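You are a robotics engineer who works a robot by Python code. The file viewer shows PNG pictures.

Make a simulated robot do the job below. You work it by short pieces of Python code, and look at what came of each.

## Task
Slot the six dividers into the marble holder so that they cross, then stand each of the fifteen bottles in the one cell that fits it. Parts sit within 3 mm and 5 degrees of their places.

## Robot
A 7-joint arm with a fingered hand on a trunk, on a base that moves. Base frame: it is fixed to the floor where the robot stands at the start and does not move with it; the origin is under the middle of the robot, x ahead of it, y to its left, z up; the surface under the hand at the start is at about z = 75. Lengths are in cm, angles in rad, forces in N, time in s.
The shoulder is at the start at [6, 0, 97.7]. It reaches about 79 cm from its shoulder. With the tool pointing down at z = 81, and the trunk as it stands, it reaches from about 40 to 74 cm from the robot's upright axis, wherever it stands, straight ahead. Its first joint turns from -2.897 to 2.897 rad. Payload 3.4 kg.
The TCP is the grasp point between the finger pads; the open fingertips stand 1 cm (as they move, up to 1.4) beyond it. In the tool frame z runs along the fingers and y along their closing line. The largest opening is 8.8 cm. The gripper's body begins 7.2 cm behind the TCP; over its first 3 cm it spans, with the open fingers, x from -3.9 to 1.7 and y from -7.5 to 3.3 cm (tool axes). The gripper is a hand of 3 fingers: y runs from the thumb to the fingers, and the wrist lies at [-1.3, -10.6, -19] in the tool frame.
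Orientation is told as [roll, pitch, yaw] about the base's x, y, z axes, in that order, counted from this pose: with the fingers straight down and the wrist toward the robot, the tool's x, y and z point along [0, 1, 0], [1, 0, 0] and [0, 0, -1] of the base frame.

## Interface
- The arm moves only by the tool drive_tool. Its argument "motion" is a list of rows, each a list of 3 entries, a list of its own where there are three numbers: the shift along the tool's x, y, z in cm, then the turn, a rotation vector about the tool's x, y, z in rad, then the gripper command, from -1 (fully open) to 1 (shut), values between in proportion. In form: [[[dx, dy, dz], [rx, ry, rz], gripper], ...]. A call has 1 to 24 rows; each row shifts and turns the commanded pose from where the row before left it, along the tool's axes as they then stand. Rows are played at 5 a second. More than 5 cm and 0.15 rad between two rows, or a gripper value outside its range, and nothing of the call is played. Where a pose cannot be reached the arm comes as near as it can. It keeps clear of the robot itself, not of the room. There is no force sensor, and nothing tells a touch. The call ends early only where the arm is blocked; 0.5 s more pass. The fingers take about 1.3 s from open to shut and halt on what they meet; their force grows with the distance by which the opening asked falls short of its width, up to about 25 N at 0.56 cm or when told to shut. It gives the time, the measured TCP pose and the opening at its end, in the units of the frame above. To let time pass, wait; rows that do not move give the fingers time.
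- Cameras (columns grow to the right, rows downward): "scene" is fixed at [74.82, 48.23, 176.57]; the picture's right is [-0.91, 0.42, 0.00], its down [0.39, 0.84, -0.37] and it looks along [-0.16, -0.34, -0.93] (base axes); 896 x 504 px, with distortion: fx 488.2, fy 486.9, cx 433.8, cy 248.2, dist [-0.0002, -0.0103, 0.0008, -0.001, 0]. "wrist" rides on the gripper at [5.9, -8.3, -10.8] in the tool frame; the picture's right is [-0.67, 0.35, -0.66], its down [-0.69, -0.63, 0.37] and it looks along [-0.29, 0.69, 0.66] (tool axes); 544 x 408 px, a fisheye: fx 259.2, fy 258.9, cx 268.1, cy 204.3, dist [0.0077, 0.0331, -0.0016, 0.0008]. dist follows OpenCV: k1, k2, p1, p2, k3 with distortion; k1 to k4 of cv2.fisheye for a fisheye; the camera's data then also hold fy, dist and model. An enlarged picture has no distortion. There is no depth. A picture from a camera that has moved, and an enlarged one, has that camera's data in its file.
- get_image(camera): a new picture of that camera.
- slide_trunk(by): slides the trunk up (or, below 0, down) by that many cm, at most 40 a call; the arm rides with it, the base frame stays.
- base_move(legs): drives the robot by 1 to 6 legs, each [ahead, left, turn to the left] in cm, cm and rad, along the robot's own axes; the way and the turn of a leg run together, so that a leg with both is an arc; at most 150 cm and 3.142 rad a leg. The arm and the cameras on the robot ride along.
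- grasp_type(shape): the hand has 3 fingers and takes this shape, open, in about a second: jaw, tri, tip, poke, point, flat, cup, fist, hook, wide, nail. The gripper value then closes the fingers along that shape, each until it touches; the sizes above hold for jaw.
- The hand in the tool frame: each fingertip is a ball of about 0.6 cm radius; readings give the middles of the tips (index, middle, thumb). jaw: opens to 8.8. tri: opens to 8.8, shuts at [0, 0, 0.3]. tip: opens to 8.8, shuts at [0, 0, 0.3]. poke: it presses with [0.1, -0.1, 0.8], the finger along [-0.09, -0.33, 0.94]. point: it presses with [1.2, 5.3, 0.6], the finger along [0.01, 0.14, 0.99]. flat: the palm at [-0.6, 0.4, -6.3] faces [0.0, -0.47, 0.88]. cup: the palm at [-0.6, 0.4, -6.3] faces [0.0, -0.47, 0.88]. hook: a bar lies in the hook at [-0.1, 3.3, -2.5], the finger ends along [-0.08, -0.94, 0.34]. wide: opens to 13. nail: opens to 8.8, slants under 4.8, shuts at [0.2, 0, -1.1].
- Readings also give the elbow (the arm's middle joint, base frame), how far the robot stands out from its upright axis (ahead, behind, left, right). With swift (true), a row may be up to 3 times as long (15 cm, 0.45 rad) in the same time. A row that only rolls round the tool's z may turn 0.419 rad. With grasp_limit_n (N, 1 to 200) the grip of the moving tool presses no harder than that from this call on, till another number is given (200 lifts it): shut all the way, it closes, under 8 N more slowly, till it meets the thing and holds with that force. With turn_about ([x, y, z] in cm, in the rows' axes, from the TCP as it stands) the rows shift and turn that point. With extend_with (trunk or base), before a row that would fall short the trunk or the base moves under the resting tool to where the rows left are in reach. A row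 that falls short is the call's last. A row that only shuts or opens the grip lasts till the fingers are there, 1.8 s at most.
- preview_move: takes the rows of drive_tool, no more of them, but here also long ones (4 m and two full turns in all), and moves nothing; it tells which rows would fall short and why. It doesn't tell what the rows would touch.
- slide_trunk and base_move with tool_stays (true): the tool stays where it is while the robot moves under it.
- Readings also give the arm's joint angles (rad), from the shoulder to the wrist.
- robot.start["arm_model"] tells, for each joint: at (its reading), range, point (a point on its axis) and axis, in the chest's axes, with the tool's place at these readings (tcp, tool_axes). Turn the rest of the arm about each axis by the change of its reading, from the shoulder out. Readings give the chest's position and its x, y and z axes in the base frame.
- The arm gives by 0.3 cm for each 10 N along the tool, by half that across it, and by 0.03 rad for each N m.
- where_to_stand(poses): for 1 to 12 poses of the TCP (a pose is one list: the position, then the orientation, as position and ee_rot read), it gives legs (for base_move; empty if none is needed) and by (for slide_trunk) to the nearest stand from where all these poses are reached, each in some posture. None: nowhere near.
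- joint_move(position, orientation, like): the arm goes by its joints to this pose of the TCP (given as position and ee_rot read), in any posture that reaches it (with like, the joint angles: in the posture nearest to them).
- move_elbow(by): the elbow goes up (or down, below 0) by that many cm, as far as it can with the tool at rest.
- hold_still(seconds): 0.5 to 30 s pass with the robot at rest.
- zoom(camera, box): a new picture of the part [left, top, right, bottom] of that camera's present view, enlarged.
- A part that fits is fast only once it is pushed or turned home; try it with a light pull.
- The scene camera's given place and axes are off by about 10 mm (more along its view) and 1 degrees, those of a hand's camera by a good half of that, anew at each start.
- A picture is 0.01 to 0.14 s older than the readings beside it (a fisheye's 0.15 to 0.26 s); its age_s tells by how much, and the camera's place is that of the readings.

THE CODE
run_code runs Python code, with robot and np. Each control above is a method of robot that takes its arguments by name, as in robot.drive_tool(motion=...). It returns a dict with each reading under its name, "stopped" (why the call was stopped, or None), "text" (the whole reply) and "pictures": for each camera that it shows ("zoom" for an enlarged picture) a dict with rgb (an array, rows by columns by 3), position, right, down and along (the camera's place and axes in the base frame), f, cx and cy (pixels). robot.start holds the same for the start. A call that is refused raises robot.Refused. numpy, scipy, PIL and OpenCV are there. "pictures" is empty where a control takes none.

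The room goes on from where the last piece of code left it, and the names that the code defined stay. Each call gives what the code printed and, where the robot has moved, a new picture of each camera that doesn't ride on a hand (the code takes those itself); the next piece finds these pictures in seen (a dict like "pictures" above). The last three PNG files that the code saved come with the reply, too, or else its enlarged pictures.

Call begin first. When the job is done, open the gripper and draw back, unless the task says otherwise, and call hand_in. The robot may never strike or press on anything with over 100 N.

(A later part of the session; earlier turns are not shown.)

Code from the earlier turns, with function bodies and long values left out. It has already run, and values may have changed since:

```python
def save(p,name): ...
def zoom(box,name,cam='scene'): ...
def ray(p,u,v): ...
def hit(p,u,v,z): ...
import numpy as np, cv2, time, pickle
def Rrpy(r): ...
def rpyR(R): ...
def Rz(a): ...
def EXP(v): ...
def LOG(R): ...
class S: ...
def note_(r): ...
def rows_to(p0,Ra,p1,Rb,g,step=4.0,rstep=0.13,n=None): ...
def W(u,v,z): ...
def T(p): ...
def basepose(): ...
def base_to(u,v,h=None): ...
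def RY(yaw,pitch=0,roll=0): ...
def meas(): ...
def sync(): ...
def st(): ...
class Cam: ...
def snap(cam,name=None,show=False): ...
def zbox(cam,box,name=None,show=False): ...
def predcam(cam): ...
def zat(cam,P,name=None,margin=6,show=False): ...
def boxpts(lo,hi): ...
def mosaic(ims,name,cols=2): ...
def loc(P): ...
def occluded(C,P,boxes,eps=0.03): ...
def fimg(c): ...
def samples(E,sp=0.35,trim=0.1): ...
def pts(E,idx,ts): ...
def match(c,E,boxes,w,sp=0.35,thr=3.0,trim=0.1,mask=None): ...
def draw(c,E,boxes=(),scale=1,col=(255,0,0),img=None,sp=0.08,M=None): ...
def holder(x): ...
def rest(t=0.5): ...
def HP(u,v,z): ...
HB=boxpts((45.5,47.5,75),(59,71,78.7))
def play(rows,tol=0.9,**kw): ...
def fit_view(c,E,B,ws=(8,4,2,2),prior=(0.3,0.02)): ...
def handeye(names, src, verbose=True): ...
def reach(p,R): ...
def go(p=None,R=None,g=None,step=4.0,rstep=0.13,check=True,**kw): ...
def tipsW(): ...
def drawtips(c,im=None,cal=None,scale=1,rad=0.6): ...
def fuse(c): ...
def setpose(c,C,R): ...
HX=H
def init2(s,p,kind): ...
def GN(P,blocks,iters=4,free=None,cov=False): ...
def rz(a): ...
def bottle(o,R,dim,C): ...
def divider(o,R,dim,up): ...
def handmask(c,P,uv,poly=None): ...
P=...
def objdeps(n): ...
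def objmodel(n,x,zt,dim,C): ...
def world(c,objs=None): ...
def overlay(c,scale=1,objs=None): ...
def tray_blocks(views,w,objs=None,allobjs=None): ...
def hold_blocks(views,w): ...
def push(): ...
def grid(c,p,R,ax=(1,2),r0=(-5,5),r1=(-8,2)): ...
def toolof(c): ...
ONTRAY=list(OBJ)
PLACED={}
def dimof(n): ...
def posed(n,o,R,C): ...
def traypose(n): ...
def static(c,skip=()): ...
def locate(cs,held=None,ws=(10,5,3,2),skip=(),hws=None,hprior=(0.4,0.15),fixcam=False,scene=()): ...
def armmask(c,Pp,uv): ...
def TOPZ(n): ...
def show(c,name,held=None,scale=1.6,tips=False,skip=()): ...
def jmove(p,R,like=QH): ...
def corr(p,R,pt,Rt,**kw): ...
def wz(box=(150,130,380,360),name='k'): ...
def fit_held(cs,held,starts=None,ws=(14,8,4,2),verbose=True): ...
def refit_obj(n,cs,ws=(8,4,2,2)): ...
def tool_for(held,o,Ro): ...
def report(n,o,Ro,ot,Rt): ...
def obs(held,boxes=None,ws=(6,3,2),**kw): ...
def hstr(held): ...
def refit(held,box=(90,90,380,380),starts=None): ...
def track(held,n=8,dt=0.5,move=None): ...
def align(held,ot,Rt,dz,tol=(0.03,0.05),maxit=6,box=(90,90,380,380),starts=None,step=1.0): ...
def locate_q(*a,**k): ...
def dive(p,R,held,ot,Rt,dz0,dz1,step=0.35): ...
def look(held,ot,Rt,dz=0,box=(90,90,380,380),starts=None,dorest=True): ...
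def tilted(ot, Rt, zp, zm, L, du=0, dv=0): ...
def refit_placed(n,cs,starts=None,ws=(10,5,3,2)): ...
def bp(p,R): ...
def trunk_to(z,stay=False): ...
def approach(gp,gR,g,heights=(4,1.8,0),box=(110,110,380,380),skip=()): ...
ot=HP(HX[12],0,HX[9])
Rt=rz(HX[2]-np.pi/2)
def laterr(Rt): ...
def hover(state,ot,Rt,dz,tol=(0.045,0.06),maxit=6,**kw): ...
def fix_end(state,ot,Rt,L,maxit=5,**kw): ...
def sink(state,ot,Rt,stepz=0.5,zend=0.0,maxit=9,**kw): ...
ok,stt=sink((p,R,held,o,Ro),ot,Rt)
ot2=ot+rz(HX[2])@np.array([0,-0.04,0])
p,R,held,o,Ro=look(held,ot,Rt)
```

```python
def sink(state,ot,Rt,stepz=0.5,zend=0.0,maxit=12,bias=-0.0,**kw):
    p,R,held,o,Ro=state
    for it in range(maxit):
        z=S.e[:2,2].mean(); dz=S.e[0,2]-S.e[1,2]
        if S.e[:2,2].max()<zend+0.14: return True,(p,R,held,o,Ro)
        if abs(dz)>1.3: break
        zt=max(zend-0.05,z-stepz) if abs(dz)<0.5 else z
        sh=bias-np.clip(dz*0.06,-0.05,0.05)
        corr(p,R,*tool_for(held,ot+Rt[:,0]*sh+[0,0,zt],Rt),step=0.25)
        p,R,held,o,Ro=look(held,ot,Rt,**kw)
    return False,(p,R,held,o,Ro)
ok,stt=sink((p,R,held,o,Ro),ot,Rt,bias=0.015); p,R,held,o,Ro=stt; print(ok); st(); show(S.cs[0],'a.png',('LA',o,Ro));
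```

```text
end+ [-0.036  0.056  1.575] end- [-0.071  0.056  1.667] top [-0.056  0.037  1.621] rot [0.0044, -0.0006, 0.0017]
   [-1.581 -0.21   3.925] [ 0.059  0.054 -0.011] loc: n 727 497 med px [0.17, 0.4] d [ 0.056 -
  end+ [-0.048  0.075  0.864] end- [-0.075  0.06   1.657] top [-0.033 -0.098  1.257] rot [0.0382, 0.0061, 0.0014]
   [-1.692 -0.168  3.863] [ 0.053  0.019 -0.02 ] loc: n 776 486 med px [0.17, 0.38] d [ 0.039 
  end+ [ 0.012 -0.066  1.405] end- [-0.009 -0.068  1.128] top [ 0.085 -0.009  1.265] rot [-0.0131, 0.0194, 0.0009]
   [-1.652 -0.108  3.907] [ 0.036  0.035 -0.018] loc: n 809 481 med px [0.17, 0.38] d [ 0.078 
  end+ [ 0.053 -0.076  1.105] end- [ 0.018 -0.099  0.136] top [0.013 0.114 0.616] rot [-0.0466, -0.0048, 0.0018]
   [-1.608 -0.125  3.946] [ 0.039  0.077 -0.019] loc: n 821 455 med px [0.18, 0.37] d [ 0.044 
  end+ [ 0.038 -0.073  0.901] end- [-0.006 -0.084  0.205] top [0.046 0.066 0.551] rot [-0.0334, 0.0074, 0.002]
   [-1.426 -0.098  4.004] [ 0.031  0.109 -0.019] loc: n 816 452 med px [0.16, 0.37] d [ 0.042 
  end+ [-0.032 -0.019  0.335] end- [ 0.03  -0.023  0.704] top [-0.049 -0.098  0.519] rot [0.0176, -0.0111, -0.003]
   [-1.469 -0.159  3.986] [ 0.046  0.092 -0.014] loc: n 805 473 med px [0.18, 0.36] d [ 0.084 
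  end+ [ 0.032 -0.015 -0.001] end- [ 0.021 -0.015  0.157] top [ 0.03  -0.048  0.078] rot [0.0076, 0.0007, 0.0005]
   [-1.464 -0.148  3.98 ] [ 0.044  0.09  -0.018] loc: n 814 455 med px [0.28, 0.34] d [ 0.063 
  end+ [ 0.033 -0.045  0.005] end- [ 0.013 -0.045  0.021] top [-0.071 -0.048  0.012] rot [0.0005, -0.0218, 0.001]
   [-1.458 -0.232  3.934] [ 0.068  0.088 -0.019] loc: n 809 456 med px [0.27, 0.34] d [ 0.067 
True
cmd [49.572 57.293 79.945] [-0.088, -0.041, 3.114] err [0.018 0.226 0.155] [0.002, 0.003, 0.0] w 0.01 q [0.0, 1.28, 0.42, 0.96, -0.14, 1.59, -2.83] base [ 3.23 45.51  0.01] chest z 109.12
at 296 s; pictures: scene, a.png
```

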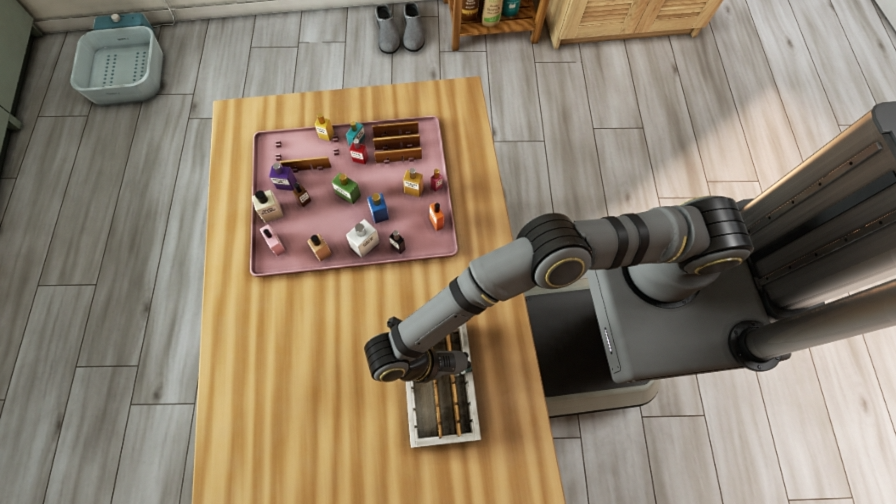

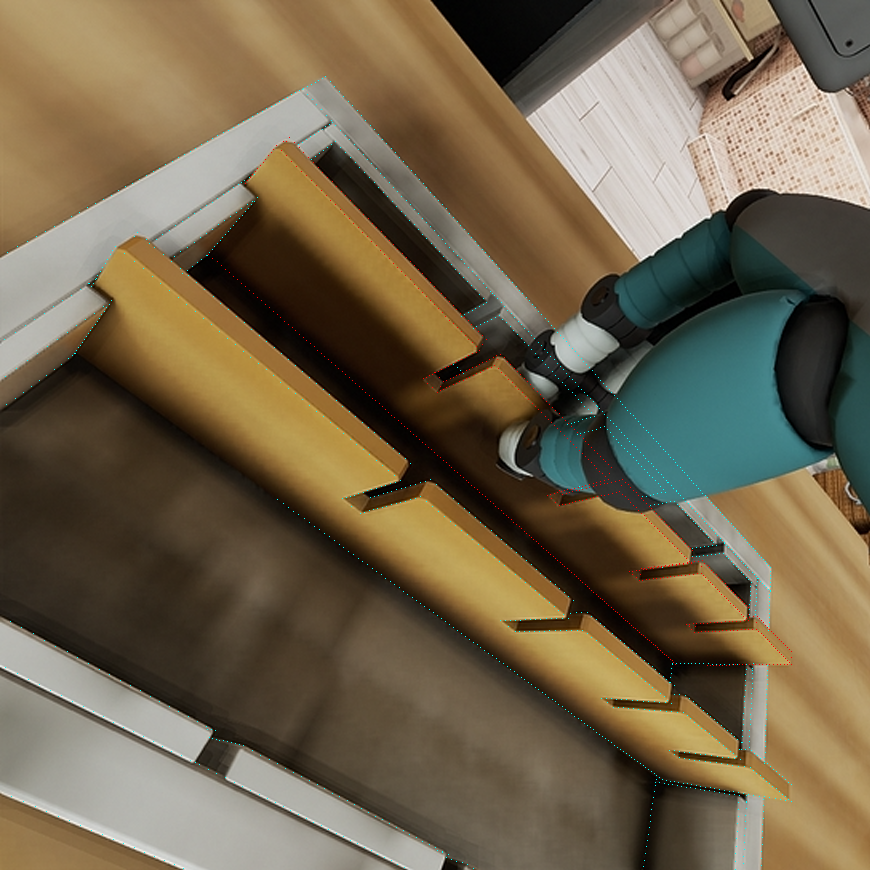

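```python
def release(g,n,o,Ro,up=4):
    go(g=g); rest(); PLACED[n]=(o,Ro); go(S.p+[0,0,up],step=1)
release(0.75,'LA',o,Ro)
go(S.p+[0,-3,4],RY(2.6)); rest()
c=zbox('wrist',(60,90,380,400)); locate_q([c],ws=(5,3),skip=('LA',))
p,R,o,Ro=refit_placed('LA',[c]); report('LA',o,Ro,ot,Rt)
p,R,o,Ro=refit_placed('LB',[c]); report('LB',o,Ro,HP(HX[13],0,HX[9]),Rt)
go((51,51,94),RY(1.57)); base_to(4,4,0)
def check_tray(objs=None,quiet=False):
    cs=[zbox('scene',[240,105,470,275])]; bad=[]
    for n in (objs or ONTRAY):
        c=cs[0]; C=c.pose()[0]; B=static(c,skip=(n,))[1]; e,b=posed(n,*traypose(n),C)
        M=match(c,e,B+b,3,sp=0.25,thr=4,trim=0.12,mask=armmask)
        r=np.abs(((c.proj(pts(e,M[0],M[1]))-M[2])*M[3]).sum(1)) if len(M[0]) else np.array([9.])
        good=(r<0.8).mean()
        if good<0.6 or len(r)<25: bad.append((n,round(float(good),2),len(r)))
    print('tray doubts',bad); return cs[0]
c=check_tray(); show(c,'b.png',scale=1.3)
n='S3'; o,Ro=traypose(n); gp=o+Ro@np.array([-0.85,0,4.33-0.5]); gR=RY(P[n][2]-np.pi/2); print(gp,rpyR(gR))
p,R=approach(gp,gR,0.72,heights=(4,1.7,0.6,0)); st(); print(S.last['fingertips']); show(S.cs[0],'a.png',tips=True);
```

```text
end+ [-0.064  0.053 -0.202] end- [0.036 0.05  0.163] top [ 0.019 -0.025 -0.02 ] rot [0.0176, 0.0074, -0.0047]
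  end+ [ 0.045 -0.902  1.417] end- [-0.076 -0.938  0.202] top [ 0.081 -0.667  0.801] rot [-0.0582, 0.023, 0.0051]
base [4.473 2.925 0.002]
tray doubts [('sun', 0.45, 232)]
[56.638  5.699 79.332] [0.    0.    1.574]
  at [0.005 0.038 3.805] [-0.003, 0.001, -0.001] loc: n 1735 0 med px [0.27] d [ 
  at [-0.06   0.154  1.757] [0.006, 0.001, -0.002] loc: n 1465 0 med px [0.3] d [ 0
  at [-0.016 -0.005  0.733] [-0.003, 0.003, -0.002] loc: n 1290 0 med px [0.29] d [ 
  at [ 0.103  0.021 -0.013] [0.004, -0.007, -0.002] loc: n 1160 0 med px [0.28] d [ 
cmd [56.709  5.512 79.337] [-0.006, -0.0, 1.578] err [-0.035  0.224  0.133] [0.005, -0.001, -0.007] w 0.96 q [0.37, 1.11, 0.3, 1.3, 0.46, 0.95, -2.1] base [4.47 2.93 0.  ] chest z 109.31
[[0.81, 1.2, 0.43], [-0.73, 1.23, 0.32], [0.0, -1.41, 0.36]]
at 313 s; pictures: scene, b.png, a.png
```

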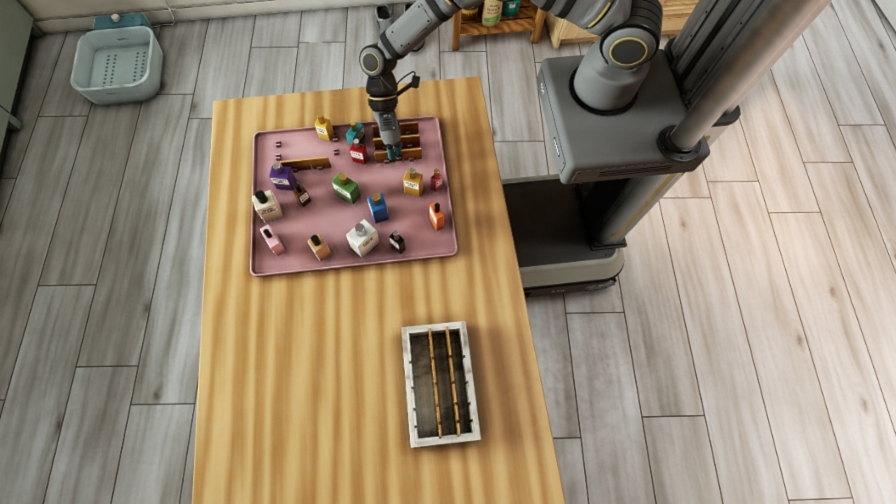

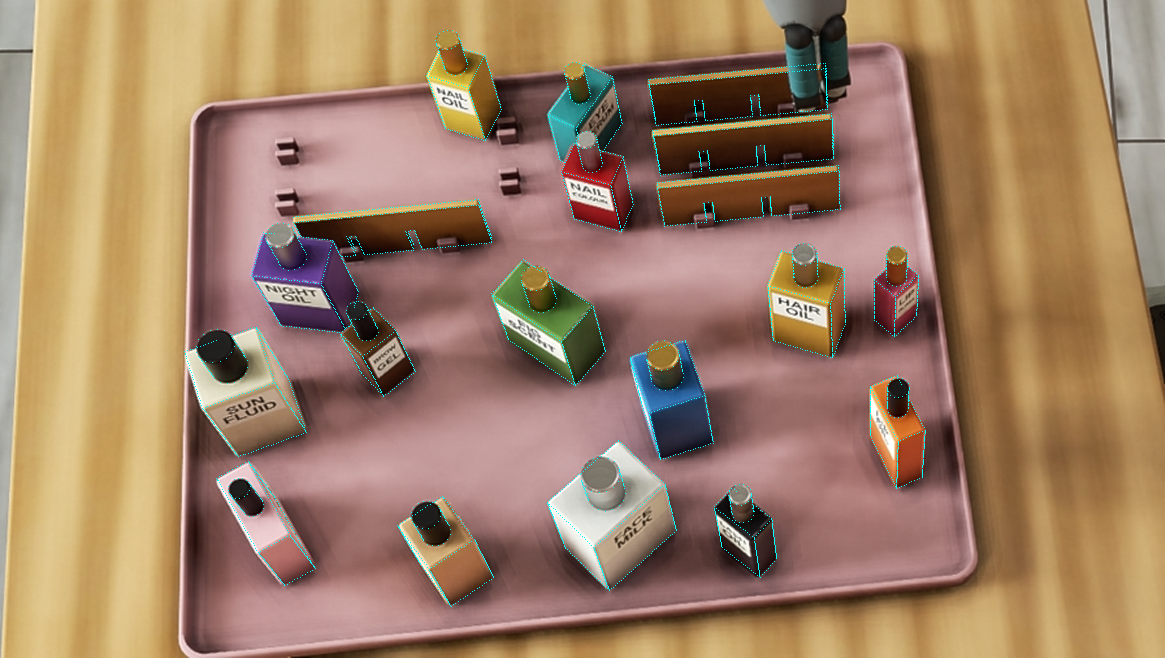

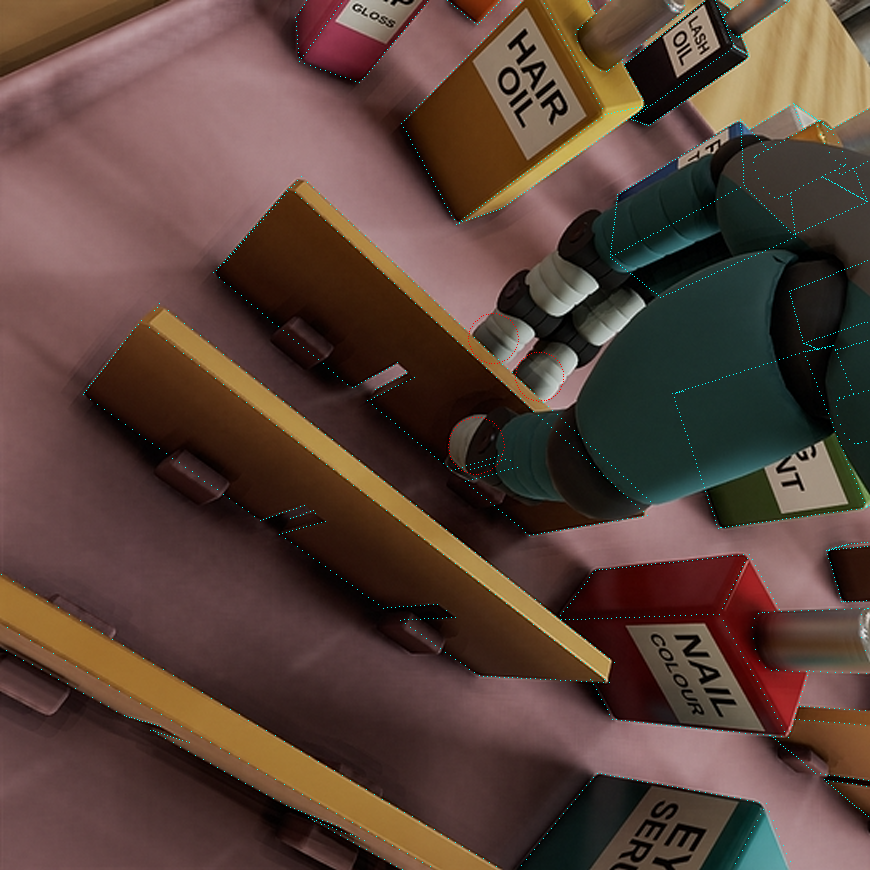

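```python
RL=rz(HX[2]-np.pi/2)
PLACED['LB']=(HP(HX[13]-0.05,-0.06,HX[9]),RL); PLACED['LA']=(HP(HX[12]+0.02,-0.045,HX[9]),RL)
def grab_div(n,p,R,force=6):
    r=go(g=1.0,grasp_limit_n=force); r=rest(); print(r['grip_width'],r['fingertips'])
    ONTRAY.remove(n); o,Ro=traypose(n); held=(n,R.T@(o-p),R.T@Ro)
    go(S.p+[0,0,1.6],step=0.4); rest(); p,R,held,o,Ro=refit(held,box=(130,130,360,360),starts=[[0,0,0,x,0,z] for z in (0,-.07,.07) for x in (0,.06)]); print(o)
    if o[2]<76.5: raise RuntimeError('not lifted')
    go(S.p+[0,0,11],step=2); rest(); p,R,held,o,Ro=refit(held,box=(130,130,360,360),starts=[[0,0,0,0,0,z] for z in (0,-.07,.07)]); print(o)
    return held
held=grab_div('S3',p,R)
go(S.p+[-6,4,2],RY(0.3),step=2,rstep=0.1)
base_to(4,58,0)
ot=HP(0,HX[17],HX[9]); Rt=rz(HX[2])
pt,Rtool=tool_for(held,ot+[0,0,6],Rt); print(pt,rpyR(Rtool))
go(pt+[0,0,5],RY(-0.7),step=2,rstep=0.1); go(pt+[0,0,1],Rtool,step=2,rstep=0.1); st()
BX=(120,120,380,380)
p,R,held,o,Ro=look(held,ot,Rt,box=BX); print(S.msg); show(S.cs[0],'a.png',(held[0],o,Ro));
```

```text
0.02 [[0.8, 0.5, 0.46], [-0.76, 0.6, 0.4], [-0.09, -0.73, 0.31]]
loc: n 671 0 med px [0.32] d [ 0.045  0.086 -0.063 -0.     0.001 -0.001] tool [56.826  5.597 80.837] [-0.007, -0.0034, 1.5726]
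scores [136, 136, 137, 137, 136, 136] h [-0.029 -0.057 -0.054  0.029 -0.005  0.017]
loc: n 666 253 med px [0.13, 0.31] d [ 0.045  0.087 -0.065 -0.     0.001 -0.001] tool [56.825  5.598 80.835] [-0.0069, -0.0034, 1.5725]
held [ 0.966 -0.197  3.752] [ 0.032  0.012 -0.019] [[0.8, 0.5, 0.46], [-0.76, 0.6, 0.4], [-0.09, -0.73, 0.31]]
[55.886  5.412 77.076]
loc: n 1664 0 med px [0.31] d [ 0.039  0.099 -0.076 -0.001  0.001 -0.   ] tool [56.736  5.535 91.807] [-0.0075, -0.0037, 1.5722]
scores [128, 132, 128] h [ 0.007  0.019  0.032  0.001  0.005 -0.003]
loc: n 1647 252 med px [0.21, 0.31] d [ 0.04   0.099 -0.074 -0.001  0.001 -0.   ] tool [56.737  5.535 91.808] [-0.0074, -0.0037, 1.5722]
held [ 0.964 -0.184  3.784] [ 0.034  0.009 -0.017] [[0.8, 0.5, 0.46], [-0.76, 0.6, 0.4], [-0.09, -0.73, 0.31]]
[55.801  5.363 88.017]
base [ 3.256 58.099  0.008]
[51.403 67.103 86.058] [-0.009 -0.034 -1.598]
cmd [51.403 67.103 87.058] [-0.009, -0.034, -1.598] err [-0.18  -0.065 -0.008] [0.003, -0.001, -0.002] w 0.02 q [-1.26, 1.44, -1.36, 1.54, 0.74, 1.29, 1.53] base [ 3.06 57.96  0.01] chest z 109.01
  end+ [-0.138  0.191  7.016] end- [-0.13  -0.238  7.078] top [-0.105 -0.146  7.045] rot [0.0286, 0.0059, 0.0385]
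   [ 0.946 -0.3    3.805] [ 0.058  0.003 -0.054] loc: n 1343 248 med px [0.18, 0.26] d [ 0.098
loc: n 1343 248 med px [0.18, 0.26] d [ 0.098 -0.042  0.083  0.001 -0.     0.001] tool [51.283 66.951 87.129] [-0.0084, -0.0301, -1.5969]
at 330 s; pictures: scene, a.png
```

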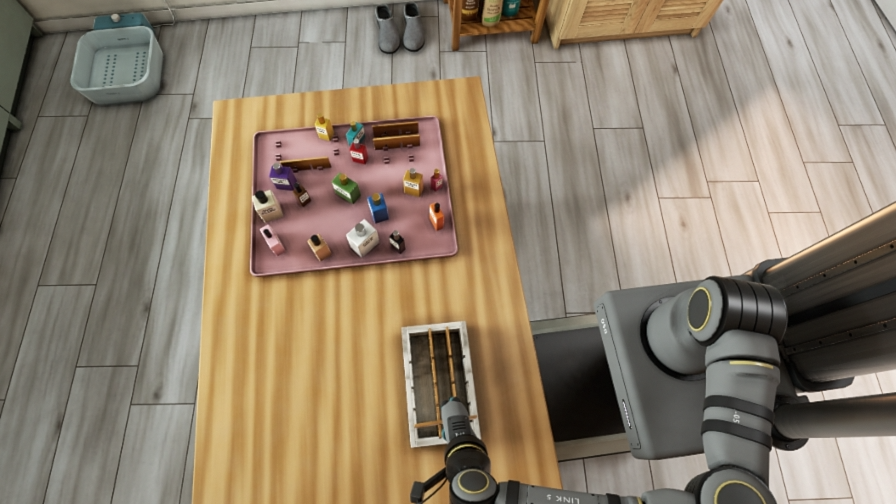

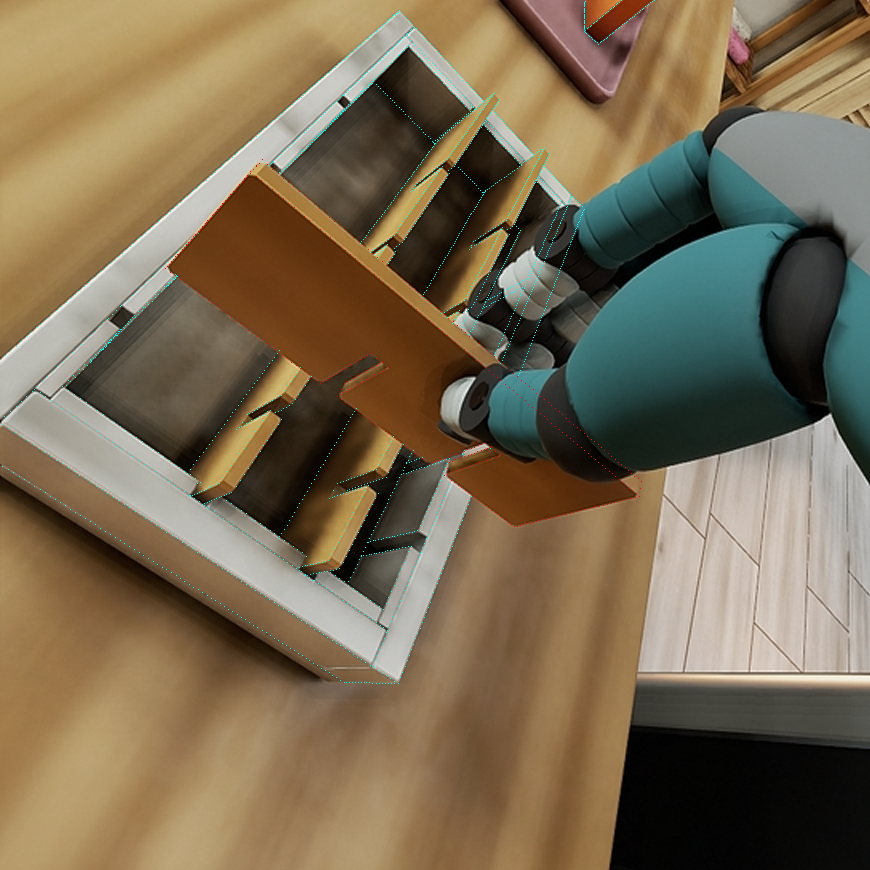

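```python
def insert_short(state,ot,Rt):
    ok,state=hover(state,ot,Rt,4.7,tol=(0.08,0.1),maxit=3,box=BX)
    ok,state=hover(state,ot,Rt,3.25,box=BX); p,R,held,o,Ro=state
    if not ok: return False,state
    dive(p,R,held,ot,Rt,S.e[:2,2].mean(),2.55); state=look(held,ot,Rt,box=BX)
    ok,state=fix_end(state,ot,Rt,11.1,box=BX)
    if not ok: return False,state
    return sink(state,ot,Rt,box=BX)
ok,stt=insert_short((p,R,held,o,Ro),ot,Rt); p,R,held,o,Ro=stt; print(ok); st(); print(S.last['elbow']); show(S.cs[0],'a.png',(held[0],o,Ro));
```

```text
end+ [-0.013  0.077  4.632] end- [-0.013  0.066  4.638] top [-0.01   0.078  4.635] rot [-0.0015, 0.0006, 0.001]
   [ 0.943 -0.295  3.819] [ 0.059  0.002 -0.054] loc: n 1269 248 med px [0.16, 0.28] d [0.049 
  end+ [ 0.094 -0.061  3.254] end- [ 0.094 -0.077  3.25 ] top [ 0.093 -0.063  3.252] rot [-0.0014, -0.0003, 0.0015]
   [ 0.944 -0.295  3.816] [ 0.059  0.002 -0.054] loc: n 1166 232 med px [0.18, 0.32] d [ 0.012
  end+ [-0.017  0.045  3.323] end- [-0.017  0.034  3.308] top [-0.023  0.049  3.315] rot [-0.0022, -0.0013, 0.001]
   [ 0.951 -0.297  3.814] [ 0.059  0.004 -0.053] loc: n 1184 234 med px [0.19, 0.27] d [-0.031
  end+ [-0.026 -0.059  2.567] end- [-0.026 -0.012  2.524] top [-0.043 -0.082  2.545] rot [0.0107, -0.004, -0.0042]
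   [ 0.955 -0.313  3.817] [ 0.064  0.005 -0.057] loc: n 1137 217 med px [0.19, 0.31] d [ 0.059
  end+ [ 0.028 -0.038  2.079] end- [ 0.028 -0.047  2.161] top [ 0.06 -0.03  2.12] rot [-0.0028, 0.0074, 0.0008]
   [ 0.944 -0.306  3.812] [ 0.061  0.003 -0.053] loc: n 1115 198 med px [0.22, 0.34] d [ 0.004
  end+ [-0.024  0.05   1.546] end- [-0.023  0.031  1.731] top [0.049 0.087 1.637] rot [-0.0105, 0.0168, 0.0018]
   [ 0.884 -0.338  3.772] [ 0.055 -0.015 -0.054] loc: n 1103 177 med px [0.14, 0.32] d [ 0.083
  end+ [0.005 0.107 1.164] end- [0.005 0.024 1.186] top [0.013 0.096 1.175] rot [-0.007, 0.0021, 0.0075]
   [ 0.867 -0.333  3.764] [ 0.047 -0.017 -0.068] loc: n 1070 161 med px [0.18, 0.35] d [-0.059
  end+ [0.044 0.043 0.642] end- [0.044 0.019 0.537] top [ 0.004 -0.109  0.587] rot [0.0324, -0.0097, 0.0023]
   [ 0.895 -0.362  3.868] [ 0.079 -0.009 -0.062] loc: n 1061 150 med px [0.15, 0.36] d [ 0.01 
  end+ [0.038 0.111 0.235] end- [0.039 0.028 0.057] top [-0.031  0.071  0.145] rot [-0.0006, -0.0161, 0.0075]
   [ 0.931 -0.417  3.801] [ 0.076  0.003 -0.072] loc: n 1031 141 med px [0.15, 0.37] d [ 0.068
  end+ [-0.016  0.126  0.154] end- [-0.015  0.049  0.034] top [-0.062  0.133  0.094] rot [-0.0107, -0.0108, 0.0069]
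   [ 0.976 -0.43   3.726] [ 0.065  0.015 -0.079] loc: n 1006 139 med px [0.11, 0.43] d [-0.018
  end+ [0.082 0.111 0.176] end- [0.083 0.151 0.228] top [0.103 0.1   0.202] rot [0.0072, 0.0046, -0.0036]
   [ 1.019 -0.562  3.511] [ 0.074  0.015 -0.078] loc: n 915 170 med px [0.07, 0.32] d [-0.038 
  end+ [0.135 0.24  0.368] end- [0.137 0.131 0.208] top [0.074 0.177 0.288] rot [0.0016, -0.0144, 0.0098]
   [ 1.086 -0.719  3.306] [ 0.078  0.025 -0.081] loc: n 916 160 med px [0.13, 0.38] d [-0.021 
  end+ [0.189 0.599 0.455] end- [ 0.22   0.084 -0.189] top [-0.032  0.037  0.116] rot [0.0685, -0.057, 0.0484]
   [ 1.301 -0.974  3.057] [ 0.144  0.082 -0.126] loc: n 879 150 med px [0.31, 0.38] d [-0.021 
  end+ [-0.021  0.074  0.084] end- [-0.021  0.004  0.012] top [-0.049 -0.039  0.047] rot [0.018, -0.0066, 0.0064]
   [ 1.263 -0.992  3.023] [ 0.165  0.086 -0.129] loc: n 888 129 med px [0.11, 0.38] d [-0.042 
True
cmd [51.156 66.728 79.257] [-0.074, -0.154, -1.71] err [0.111 0.177 0.223] [0.002, -0.004, 0.01] w 0.02 q [-1.12, 1.63, -1.25, 1.25, 0.72, 1.4, 1.76] base [ 3.06 57.96  0.01] chest z 109.02
[47.15, 69.04, 106.75]
at 349 s; pictures: scene, a.png
```

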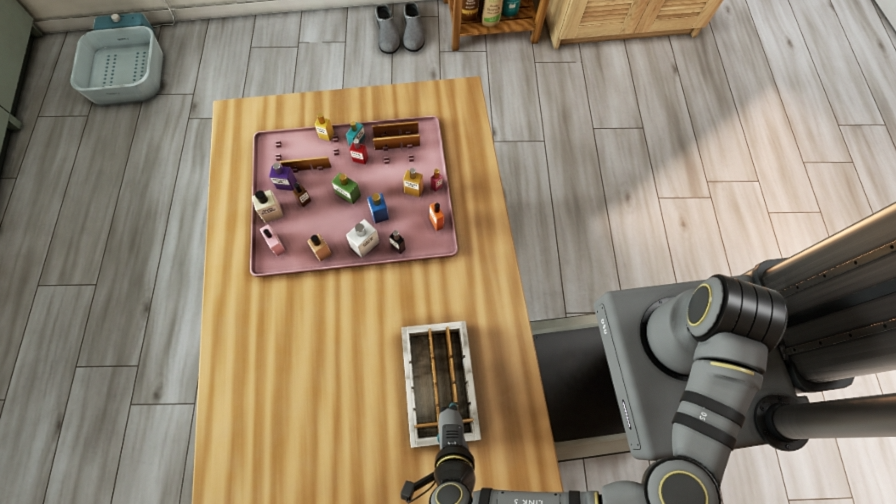

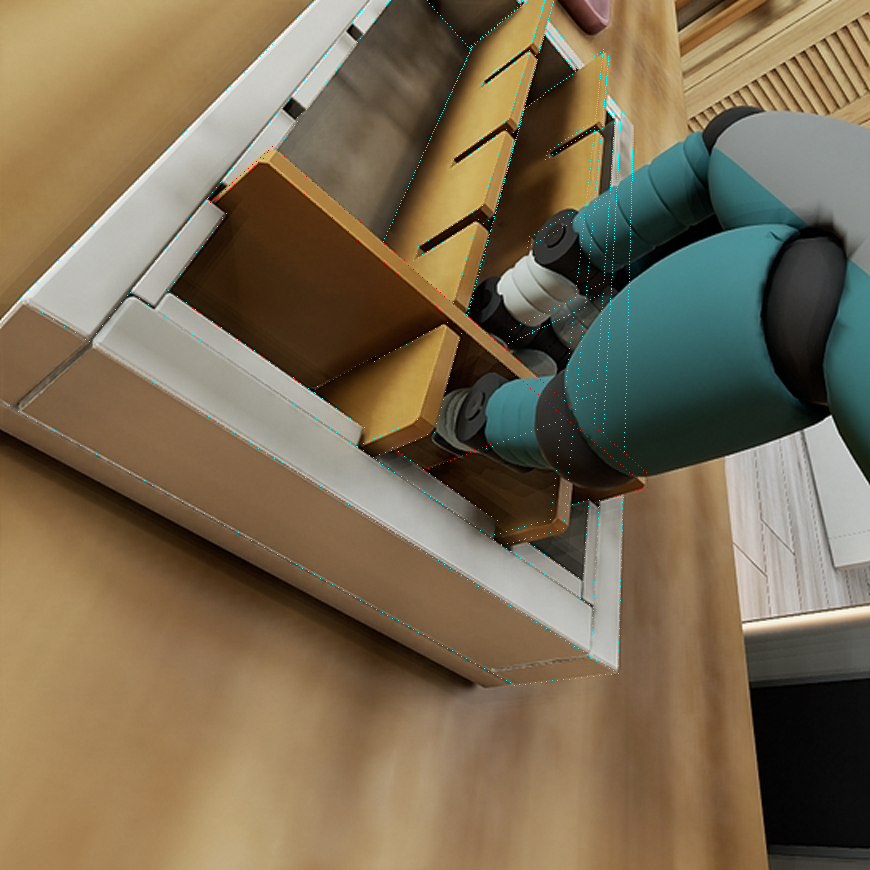

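```python
release(0.8,'S3',ot,Rt,up=5)
go(HP(-3,2,90),RY(-1.2)); rest()
c1=zbox('wrist',(60,90,380,400)); p,R=locate([c1],ws=(8,5,3,2)); show(c1,'a.png')
go(HP(-6,-10,92),RY(0.2)); rest()
c2=zat('wrist',HB); p,R=locate([c2],ws=(8,5,3,2)); show(c2,'b.png')
go(HP(-8,-22,96),RY(0.4))
cs=zat('scene',HB); show(cs,'c.png',scale=1.5);
```

```text
loc: n 3712 0 med px [0.31] d [-0.083 -0.     0.097  0.001 -0.001  0.   ] tool [49.27  60.999 90.15 ] [0.0022, -0.0012, -1.1975]
loc: n 1861 0 med px [0.28] d [-0.068 -0.028 -0.021  0.    -0.001  0.   ] tool [45.861 49.23  92.126] [0.005, -0.0016, 0.1981]
at 360 s; pictures: scene, a.png, b.png, c.png
```

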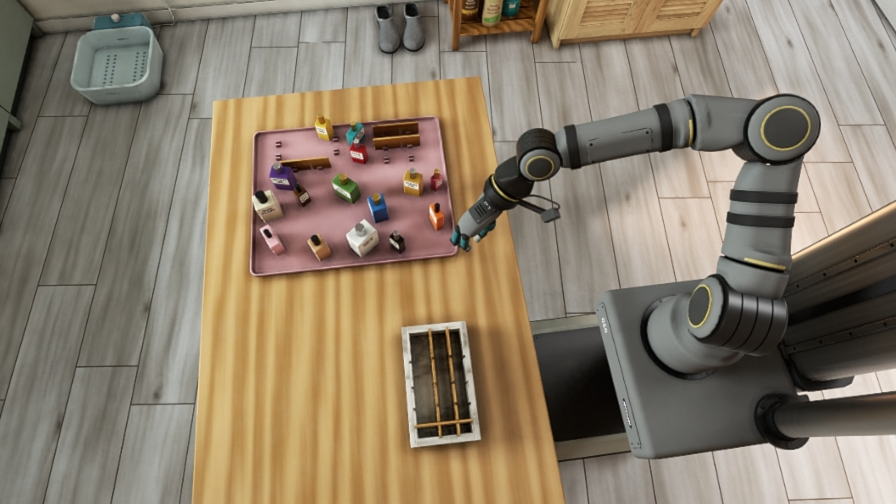

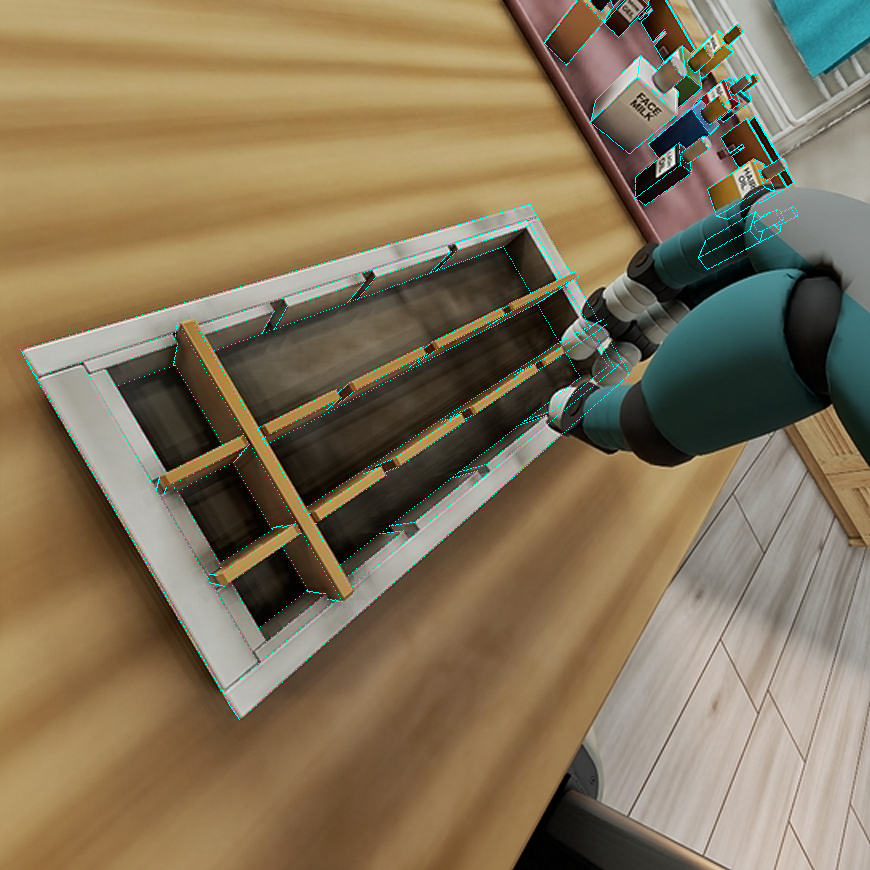

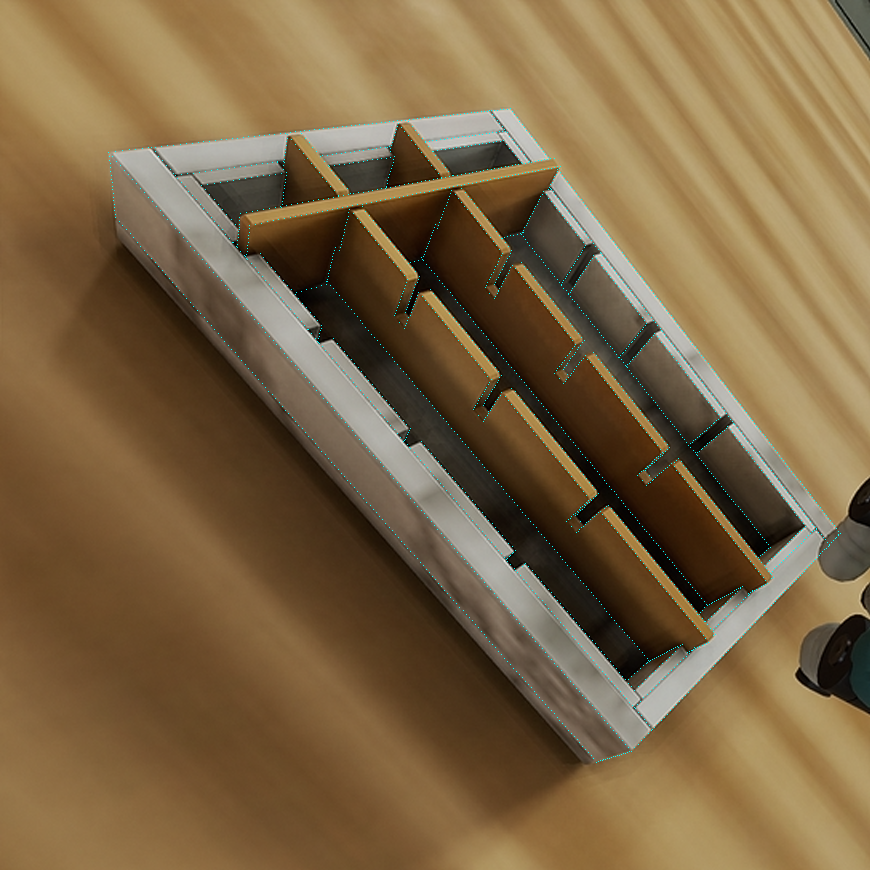

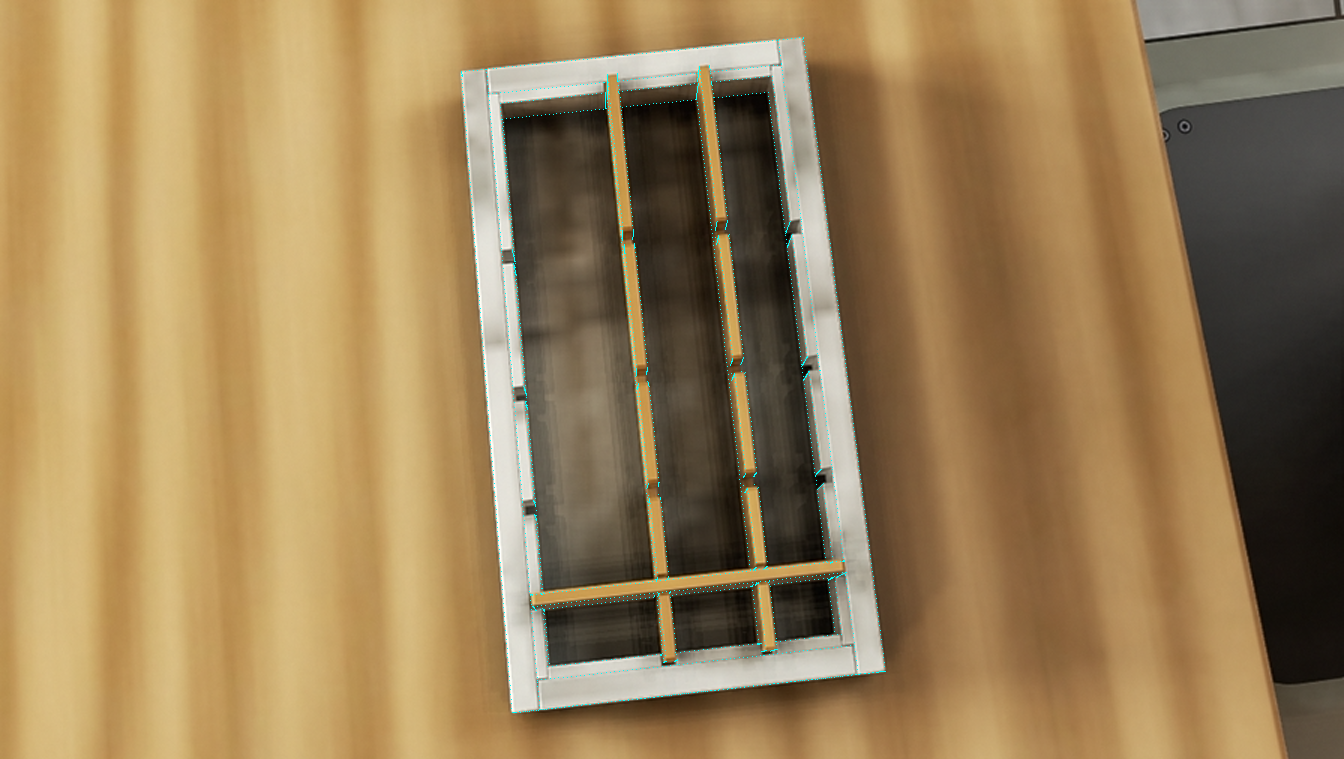

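```python
def sink(state,ot,Rt,stepz=0.55,maxit=9,bias=0.0,**kw):
    p,R,held,o,Ro=state
    for it in range(maxit):
        z=S.e[:2,2].mean(); dz=S.e[0,2]-S.e[1,2]
        if z<0.75 and abs(dz)<0.3:
            go(S.p+[0,0,-max(z,0)-0.02],step=0.25); return True,look(held,ot,Rt,**kw)
        if abs(dz)>0.7: break
        zt=z-stepz if abs(dz)<0.3 else z
        sh=bias-np.clip(dz*0.1,-0.05,0.05)
        pt,Rtl=tool_for(held,ot+Rt[:,0]*sh+[0,0,zt],Rt)
        if z<2.3:  # guided by the slots: keep the tool's attitude
            top=np.array([0,0,3.5]); pt=p+(ot+Rt[:,0]*sh+[0,0,zt]+Rt@top)-(o+Ro@top); Rtl=R
        corr(p,R,pt,Rtl,step=0.25)
        p,R,held,o,Ro=look(held,ot,Rt,**kw)
        if S.e[:2,2].mean()>z-0.1 and abs(dz)<0.3: break
    return False,(p,R,held,o,Ro)
def fetch_short(n):
    o,Ro=traypose(n); gp=o+Ro@np.array([-0.85,0,4.33-0.5]); gR=RY(P[n][2]-np.pi/2)
    base_to(4,gp[1]-1,0)
    jmove(gp+[-4,0,15],gR,like=[0.3,0.7,0.2,1.5,0.5,1.2,-2.0])
    check_tray()
    p,R=approach(gp,gR,0.72,heights=(4,1.7,0.6,0))
    if np.abs(p-gp)[1]>0.15: raise RuntimeError('off')
    return grab_div(n,p,R)
def bring_short(held,k):
    go(S.p+[-6,4,2],RY(0.3),step=2,rstep=0.1)
    ot=HP(0,HX[14+k],HX[9]); Rt=rz(HX[2]); base_to(4,ot[1]-2,0)
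    pt,Rtool=tool_for(held,ot+[0,0,6],Rt)
    go(pt+[0,0,5],RY(-0.7),step=2,rstep=0.1); go(pt+[0,0,1],Rtool,step=2,rstep=0.1); st()
    return look(held,ot,Rt,box=BX),ot,Rt
held=fetch_short('S2'); stt,ot,Rt=bring_short(held,2); p,R,held,o,Ro=stt; show(S.cs[0],'a.png',(held[0],o,Ro));
```

```text
base [4.602 1.305 0.009]
cmd [52.652  1.9   94.332] [0.0, 0.0, 1.574] err [-0.029  0.039 -0.012] [0.001, 0.0, -0.001] w 0.74 q [0.42, 0.61, 0.23, 1.61, 0.55, 1.16, -2.07] base [4.6  1.31 0.01] chest z 109.2
tray doubts [('sun', 0.44, 232)]
  at [ 0.178 -0.045  3.971] [-0.0, -0.0, 0.0] loc: n 1607 0 med px [0.27] d [ 
  at [-0.125  0.056  1.671] [-0.0, -0.0, 0.0] loc: n 1318 0 med px [0.29] d [-
  at [-0.019 -0.026  0.611] [-0.0, 0.0, 0.0] loc: n 1167 0 med px [0.3] d [ 0
  at [-0.019  0.031  0.07 ] [-0.0, -0.001, 0.0] loc: n 1076 0 med px [0.31] d [ 
0.0 [[0.8, 0.52, 0.38], [-0.82, 0.59, 0.45], [0.03, -0.71, 0.29]]
loc: n 633 0 med px [0.36] d [ 0.141  0.068 -0.055 -0.002  0.001  0.001] tool [56.548  1.902 81.041] [-0.0004, -0.0, 1.5743]
scores [138, 138, 138, 138, 138, 138] h [ 0.005 -0.041 -0.049  0.031 -0.003  0.028]
loc: n 634 256 med px [0.15, 0.36] d [ 0.142  0.069 -0.055 -0.002  0.001  0.001] tool [56.548  1.902 81.04 ] [-0.0004, 0.0001, 1.5743]
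held [ 0.847 -0.184  3.842] [ 0.03   0.003 -0.028] [[0.8, 0.52, 0.38], [-0.82, 0.59, 0.45], [0.03, -0.71, 0.29]]
[55.703  1.715 77.197]
loc: n 1846 0 med px [0.28] d [ 0.07   0.024 -0.068 -0.001  0.001 -0.001] tool [56.738  1.95  92.021] [-0.0007, -0.0001, 1.5743]
scores [106, 58, 134] h [-0.014 -0.051  0.062  0.031  0.024  0.059]
loc: n 1841 244 med px [0.14, 0.28] d [ 0.071  0.023 -0.068 -0.001  0.001 -0.001] tool [56.738  1.95  92.02 ] [-0.0007, -0.0001, 1.5743]
held [ 0.744 -0.339  3.899] [ 0.061 -0.019 -0.088] [[0.8, 0.52, 0.38], [-0.7, 0.61, 0.44], [-0.12, -0.71, 0.42]]
[55.999  1.609 88.12 ]
base [ 4.332 62.048  0.001]
cmd [51.465 63.919 87.157] [0.022, -0.06, -1.67] err [0.06  0.135 0.203] [-0.0, -0.003, 0.004] w 0.0 q [-1.25, 1.49, -1.42, 1.7, 0.82, 1.2, 1.42] base [ 4.33 62.03  0.  ] chest z 108.9
  end+ [0.047 0.208 7.227] end- [0.051 0.25  6.921] top [-0.07   0.083  7.07 ] rot [0.0336, -0.0279, -0.0033]
   [ 0.794 -0.422  3.905] [ 0.094  0.006 -0.079] loc: n 1459 250 med px [0.13, 0.34] d [-0.034
at 392 s; pictures: scene, a.png
```

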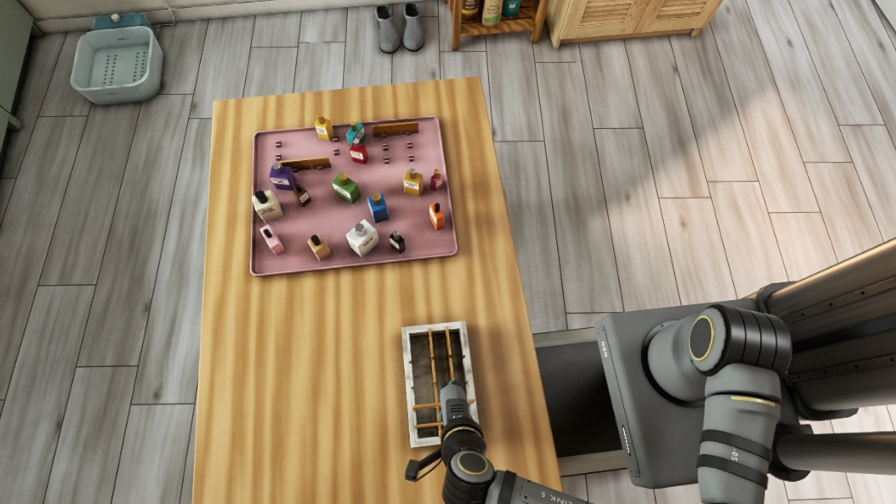

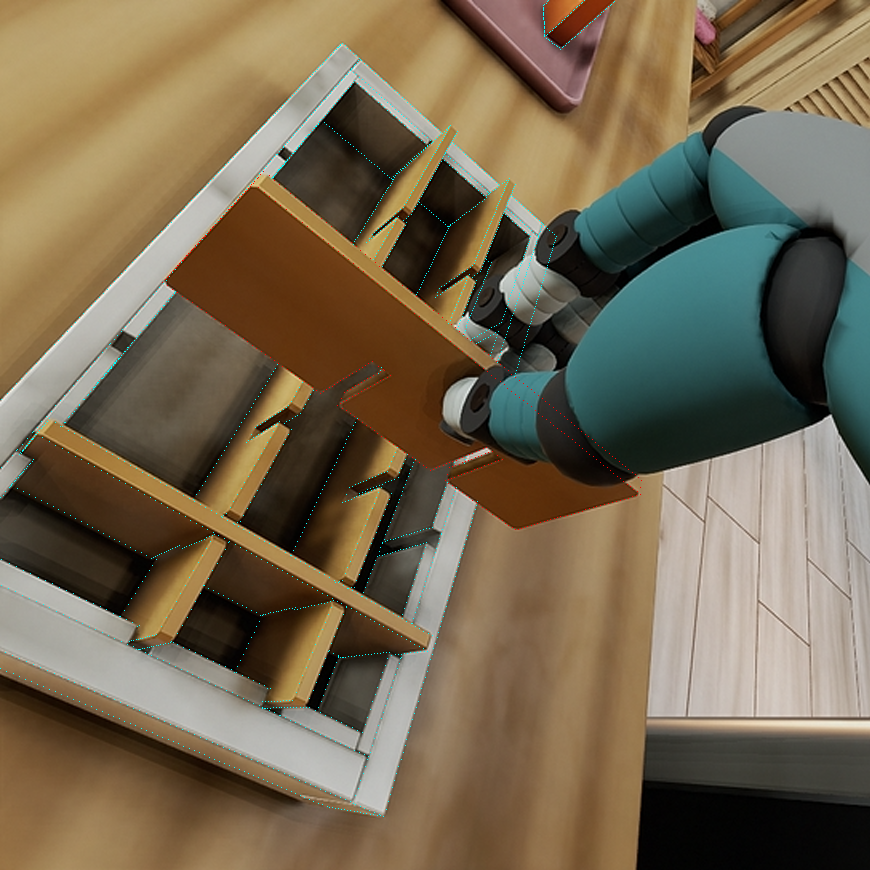

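```python
ok,stt=insert_short(stt,ot,Rt); p,R,held,o,Ro=stt; print(ok); st(); print(S.last['elbow']); show(S.cs[0],'a.png',(held[0],o,Ro));
```

```text
end+ [-0.033 -0.472  4.606] end- [-0.021  0.031  4.752] top [ 0.036 -0.074  4.676] rot [-0.0339, 0.0143, -0.045]
   [ 0.805 -0.3    3.881] [ 0.061 -0.011 -0.036] loc: n 1337 254 med px [0.17, 0.36] d [-0.036
  end+ [-0.036 -0.065  4.683] end- [-0.035 -0.199  4.694] top [-0.031 -0.119  4.688] rot [-0.0029, 0.0011, 0.012]
   [ 0.771 -0.283  3.901] [ 0.061 -0.013 -0.048] loc: n 1403 251 med px [0.16, 0.36] d [-0.001
  end+ [0.04  0.12  4.739] end- [0.04  0.11  4.738] top [0.04  0.097 4.738] rot [0.004, -0.0001, 0.0009]
   [ 0.773 -0.282  3.903] [ 0.06  -0.012 -0.048] loc: n 1412 251 med px [0.18, 0.33] d [-0.031
  end+ [-0.033  0.091  3.197] end- [-0.033  0.061  3.154] top [-0.049  0.082  3.175] rot [-0.0013, -0.0039, 0.0027]
   [ 0.784 -0.285  3.893] [ 0.059 -0.008 -0.049] loc: n 1336 233 med px [0.16, 0.39] d [-0.005
  end+ [-0.109 -0.054  3.347] end- [-0.109  0.026  3.428] top [-0.077 -0.02   3.388] rot [0.0014, 0.0073, -0.0071]
   [ 0.774 -0.283  3.895] [ 0.059 -0.012 -0.049] loc: n 1335 238 med px [0.18, 0.35] d [ 0.018
  end+ [0.156 0.275 3.521] end- [ 0.179 -0.178  2.976] top [-0.038 -0.097  3.241] rot [0.0322, -0.0487, 0.0415]
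   [ 0.903 -0.383  3.883] [ 0.094  0.033 -0.087] loc: n 1318 226 med px [0.18, 0.45] d [-0.061
  end+ [-0.06  -0.147  2.993] end- [-0.053  0.08   3.321] top [ 0.072 -0.013  3.155] rot [-0.0046, 0.0296, -0.0203]
   [ 0.833 -0.387  3.863] [ 0.092  0.01  -0.066] loc: n 1226 230 med px [0.09, 0.35] d [-0.026
  end+ [-0.019 -0.     3.274] end- [-0.019 -0.002  3.26 ] top [-0.024  0.008  3.267] rot [-0.0021, -0.0013, 0.0002]
   [ 0.83  -0.376  3.865] [ 0.088  0.008 -0.067] loc: n 1280 230 med px [0.09, 0.36] d [-0.05 
  end+ [0.061 0.024 2.852] end- [0.076 0.005 2.269] top [-0.158  0.023  2.555] rot [-0.0025, -0.0524, 0.0017]
   [ 0.939 -0.347  3.826] [ 0.091  0.06  -0.067] loc: n 1227 211 med px [0.24, 0.36] d [ 0.013
  end+ [0.057 0.021 2.84 ] end- [ 0.071 -0.002  2.294] top [-0.149 -0.007  2.562] rot [0.0031, -0.0492, 0.0022]
   [ 0.996 -0.362  3.814] [ 0.096  0.082 -0.067] loc: n 1209 210 med px [0.24, 0.34] d [ 0.047
  end+ [0.058 0.022 2.846] end- [0.072 0.011 2.291] top [-0.151  0.069  2.563] rot [-0.0127, -0.0499, 0.0007]
   [ 1.088 -0.309  3.763] [ 0.081  0.112 -0.064] loc: n 1182 208 med px [0.22, 0.36] d [-0.01 
  end+ [0.067 0.035 2.853] end- [0.082 0.01  2.28 ] top [-0.148 -0.052  2.56 ] rot [0.0165, -0.0517, 0.0027]
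   [ 1.137 -0.4    3.671] [ 0.102  0.144 -0.067] loc: n 1240 207 med px [0.19, 0.37] d [ 0.047
  end+ [0.091 0.072 2.911] end- [0.109 0.017 2.283] top [-0.144  0.01   2.59 ] rot [0.0072, -0.0566, 0.0052]
   [ 1.161 -0.458  3.578] [ 0.109  0.177 -0.078] loc: n 1213 204 med px [0.21, 0.36] d [-0.027
  end+ [0.095 0.066 2.919] end- [ 0.129 -0.015  2.063] top [-0.221 -0.     2.478] rot [0.0048, -0.0771, 0.0076]
   [ 1.269 -0.488  3.574] [ 0.117  0.197 -0.078] loc: n 1239 206 med px [0.2, 0.36] d [ 0.015 
False
cmd [51.653 63.898 82.482] [-0.115, -0.111, -1.653] err [-0.046  0.162 -0.022] [-0.002, 0.003, 0.005] w 0.0 q [-1.14, 1.56, -1.33, 1.52, 0.75, 1.28, 1.45] base [ 4.34 62.03  0.  ] chest z 107.87
[49.44, 72.97, 107.36]
at 410 s; pictures: scene, a.png
```

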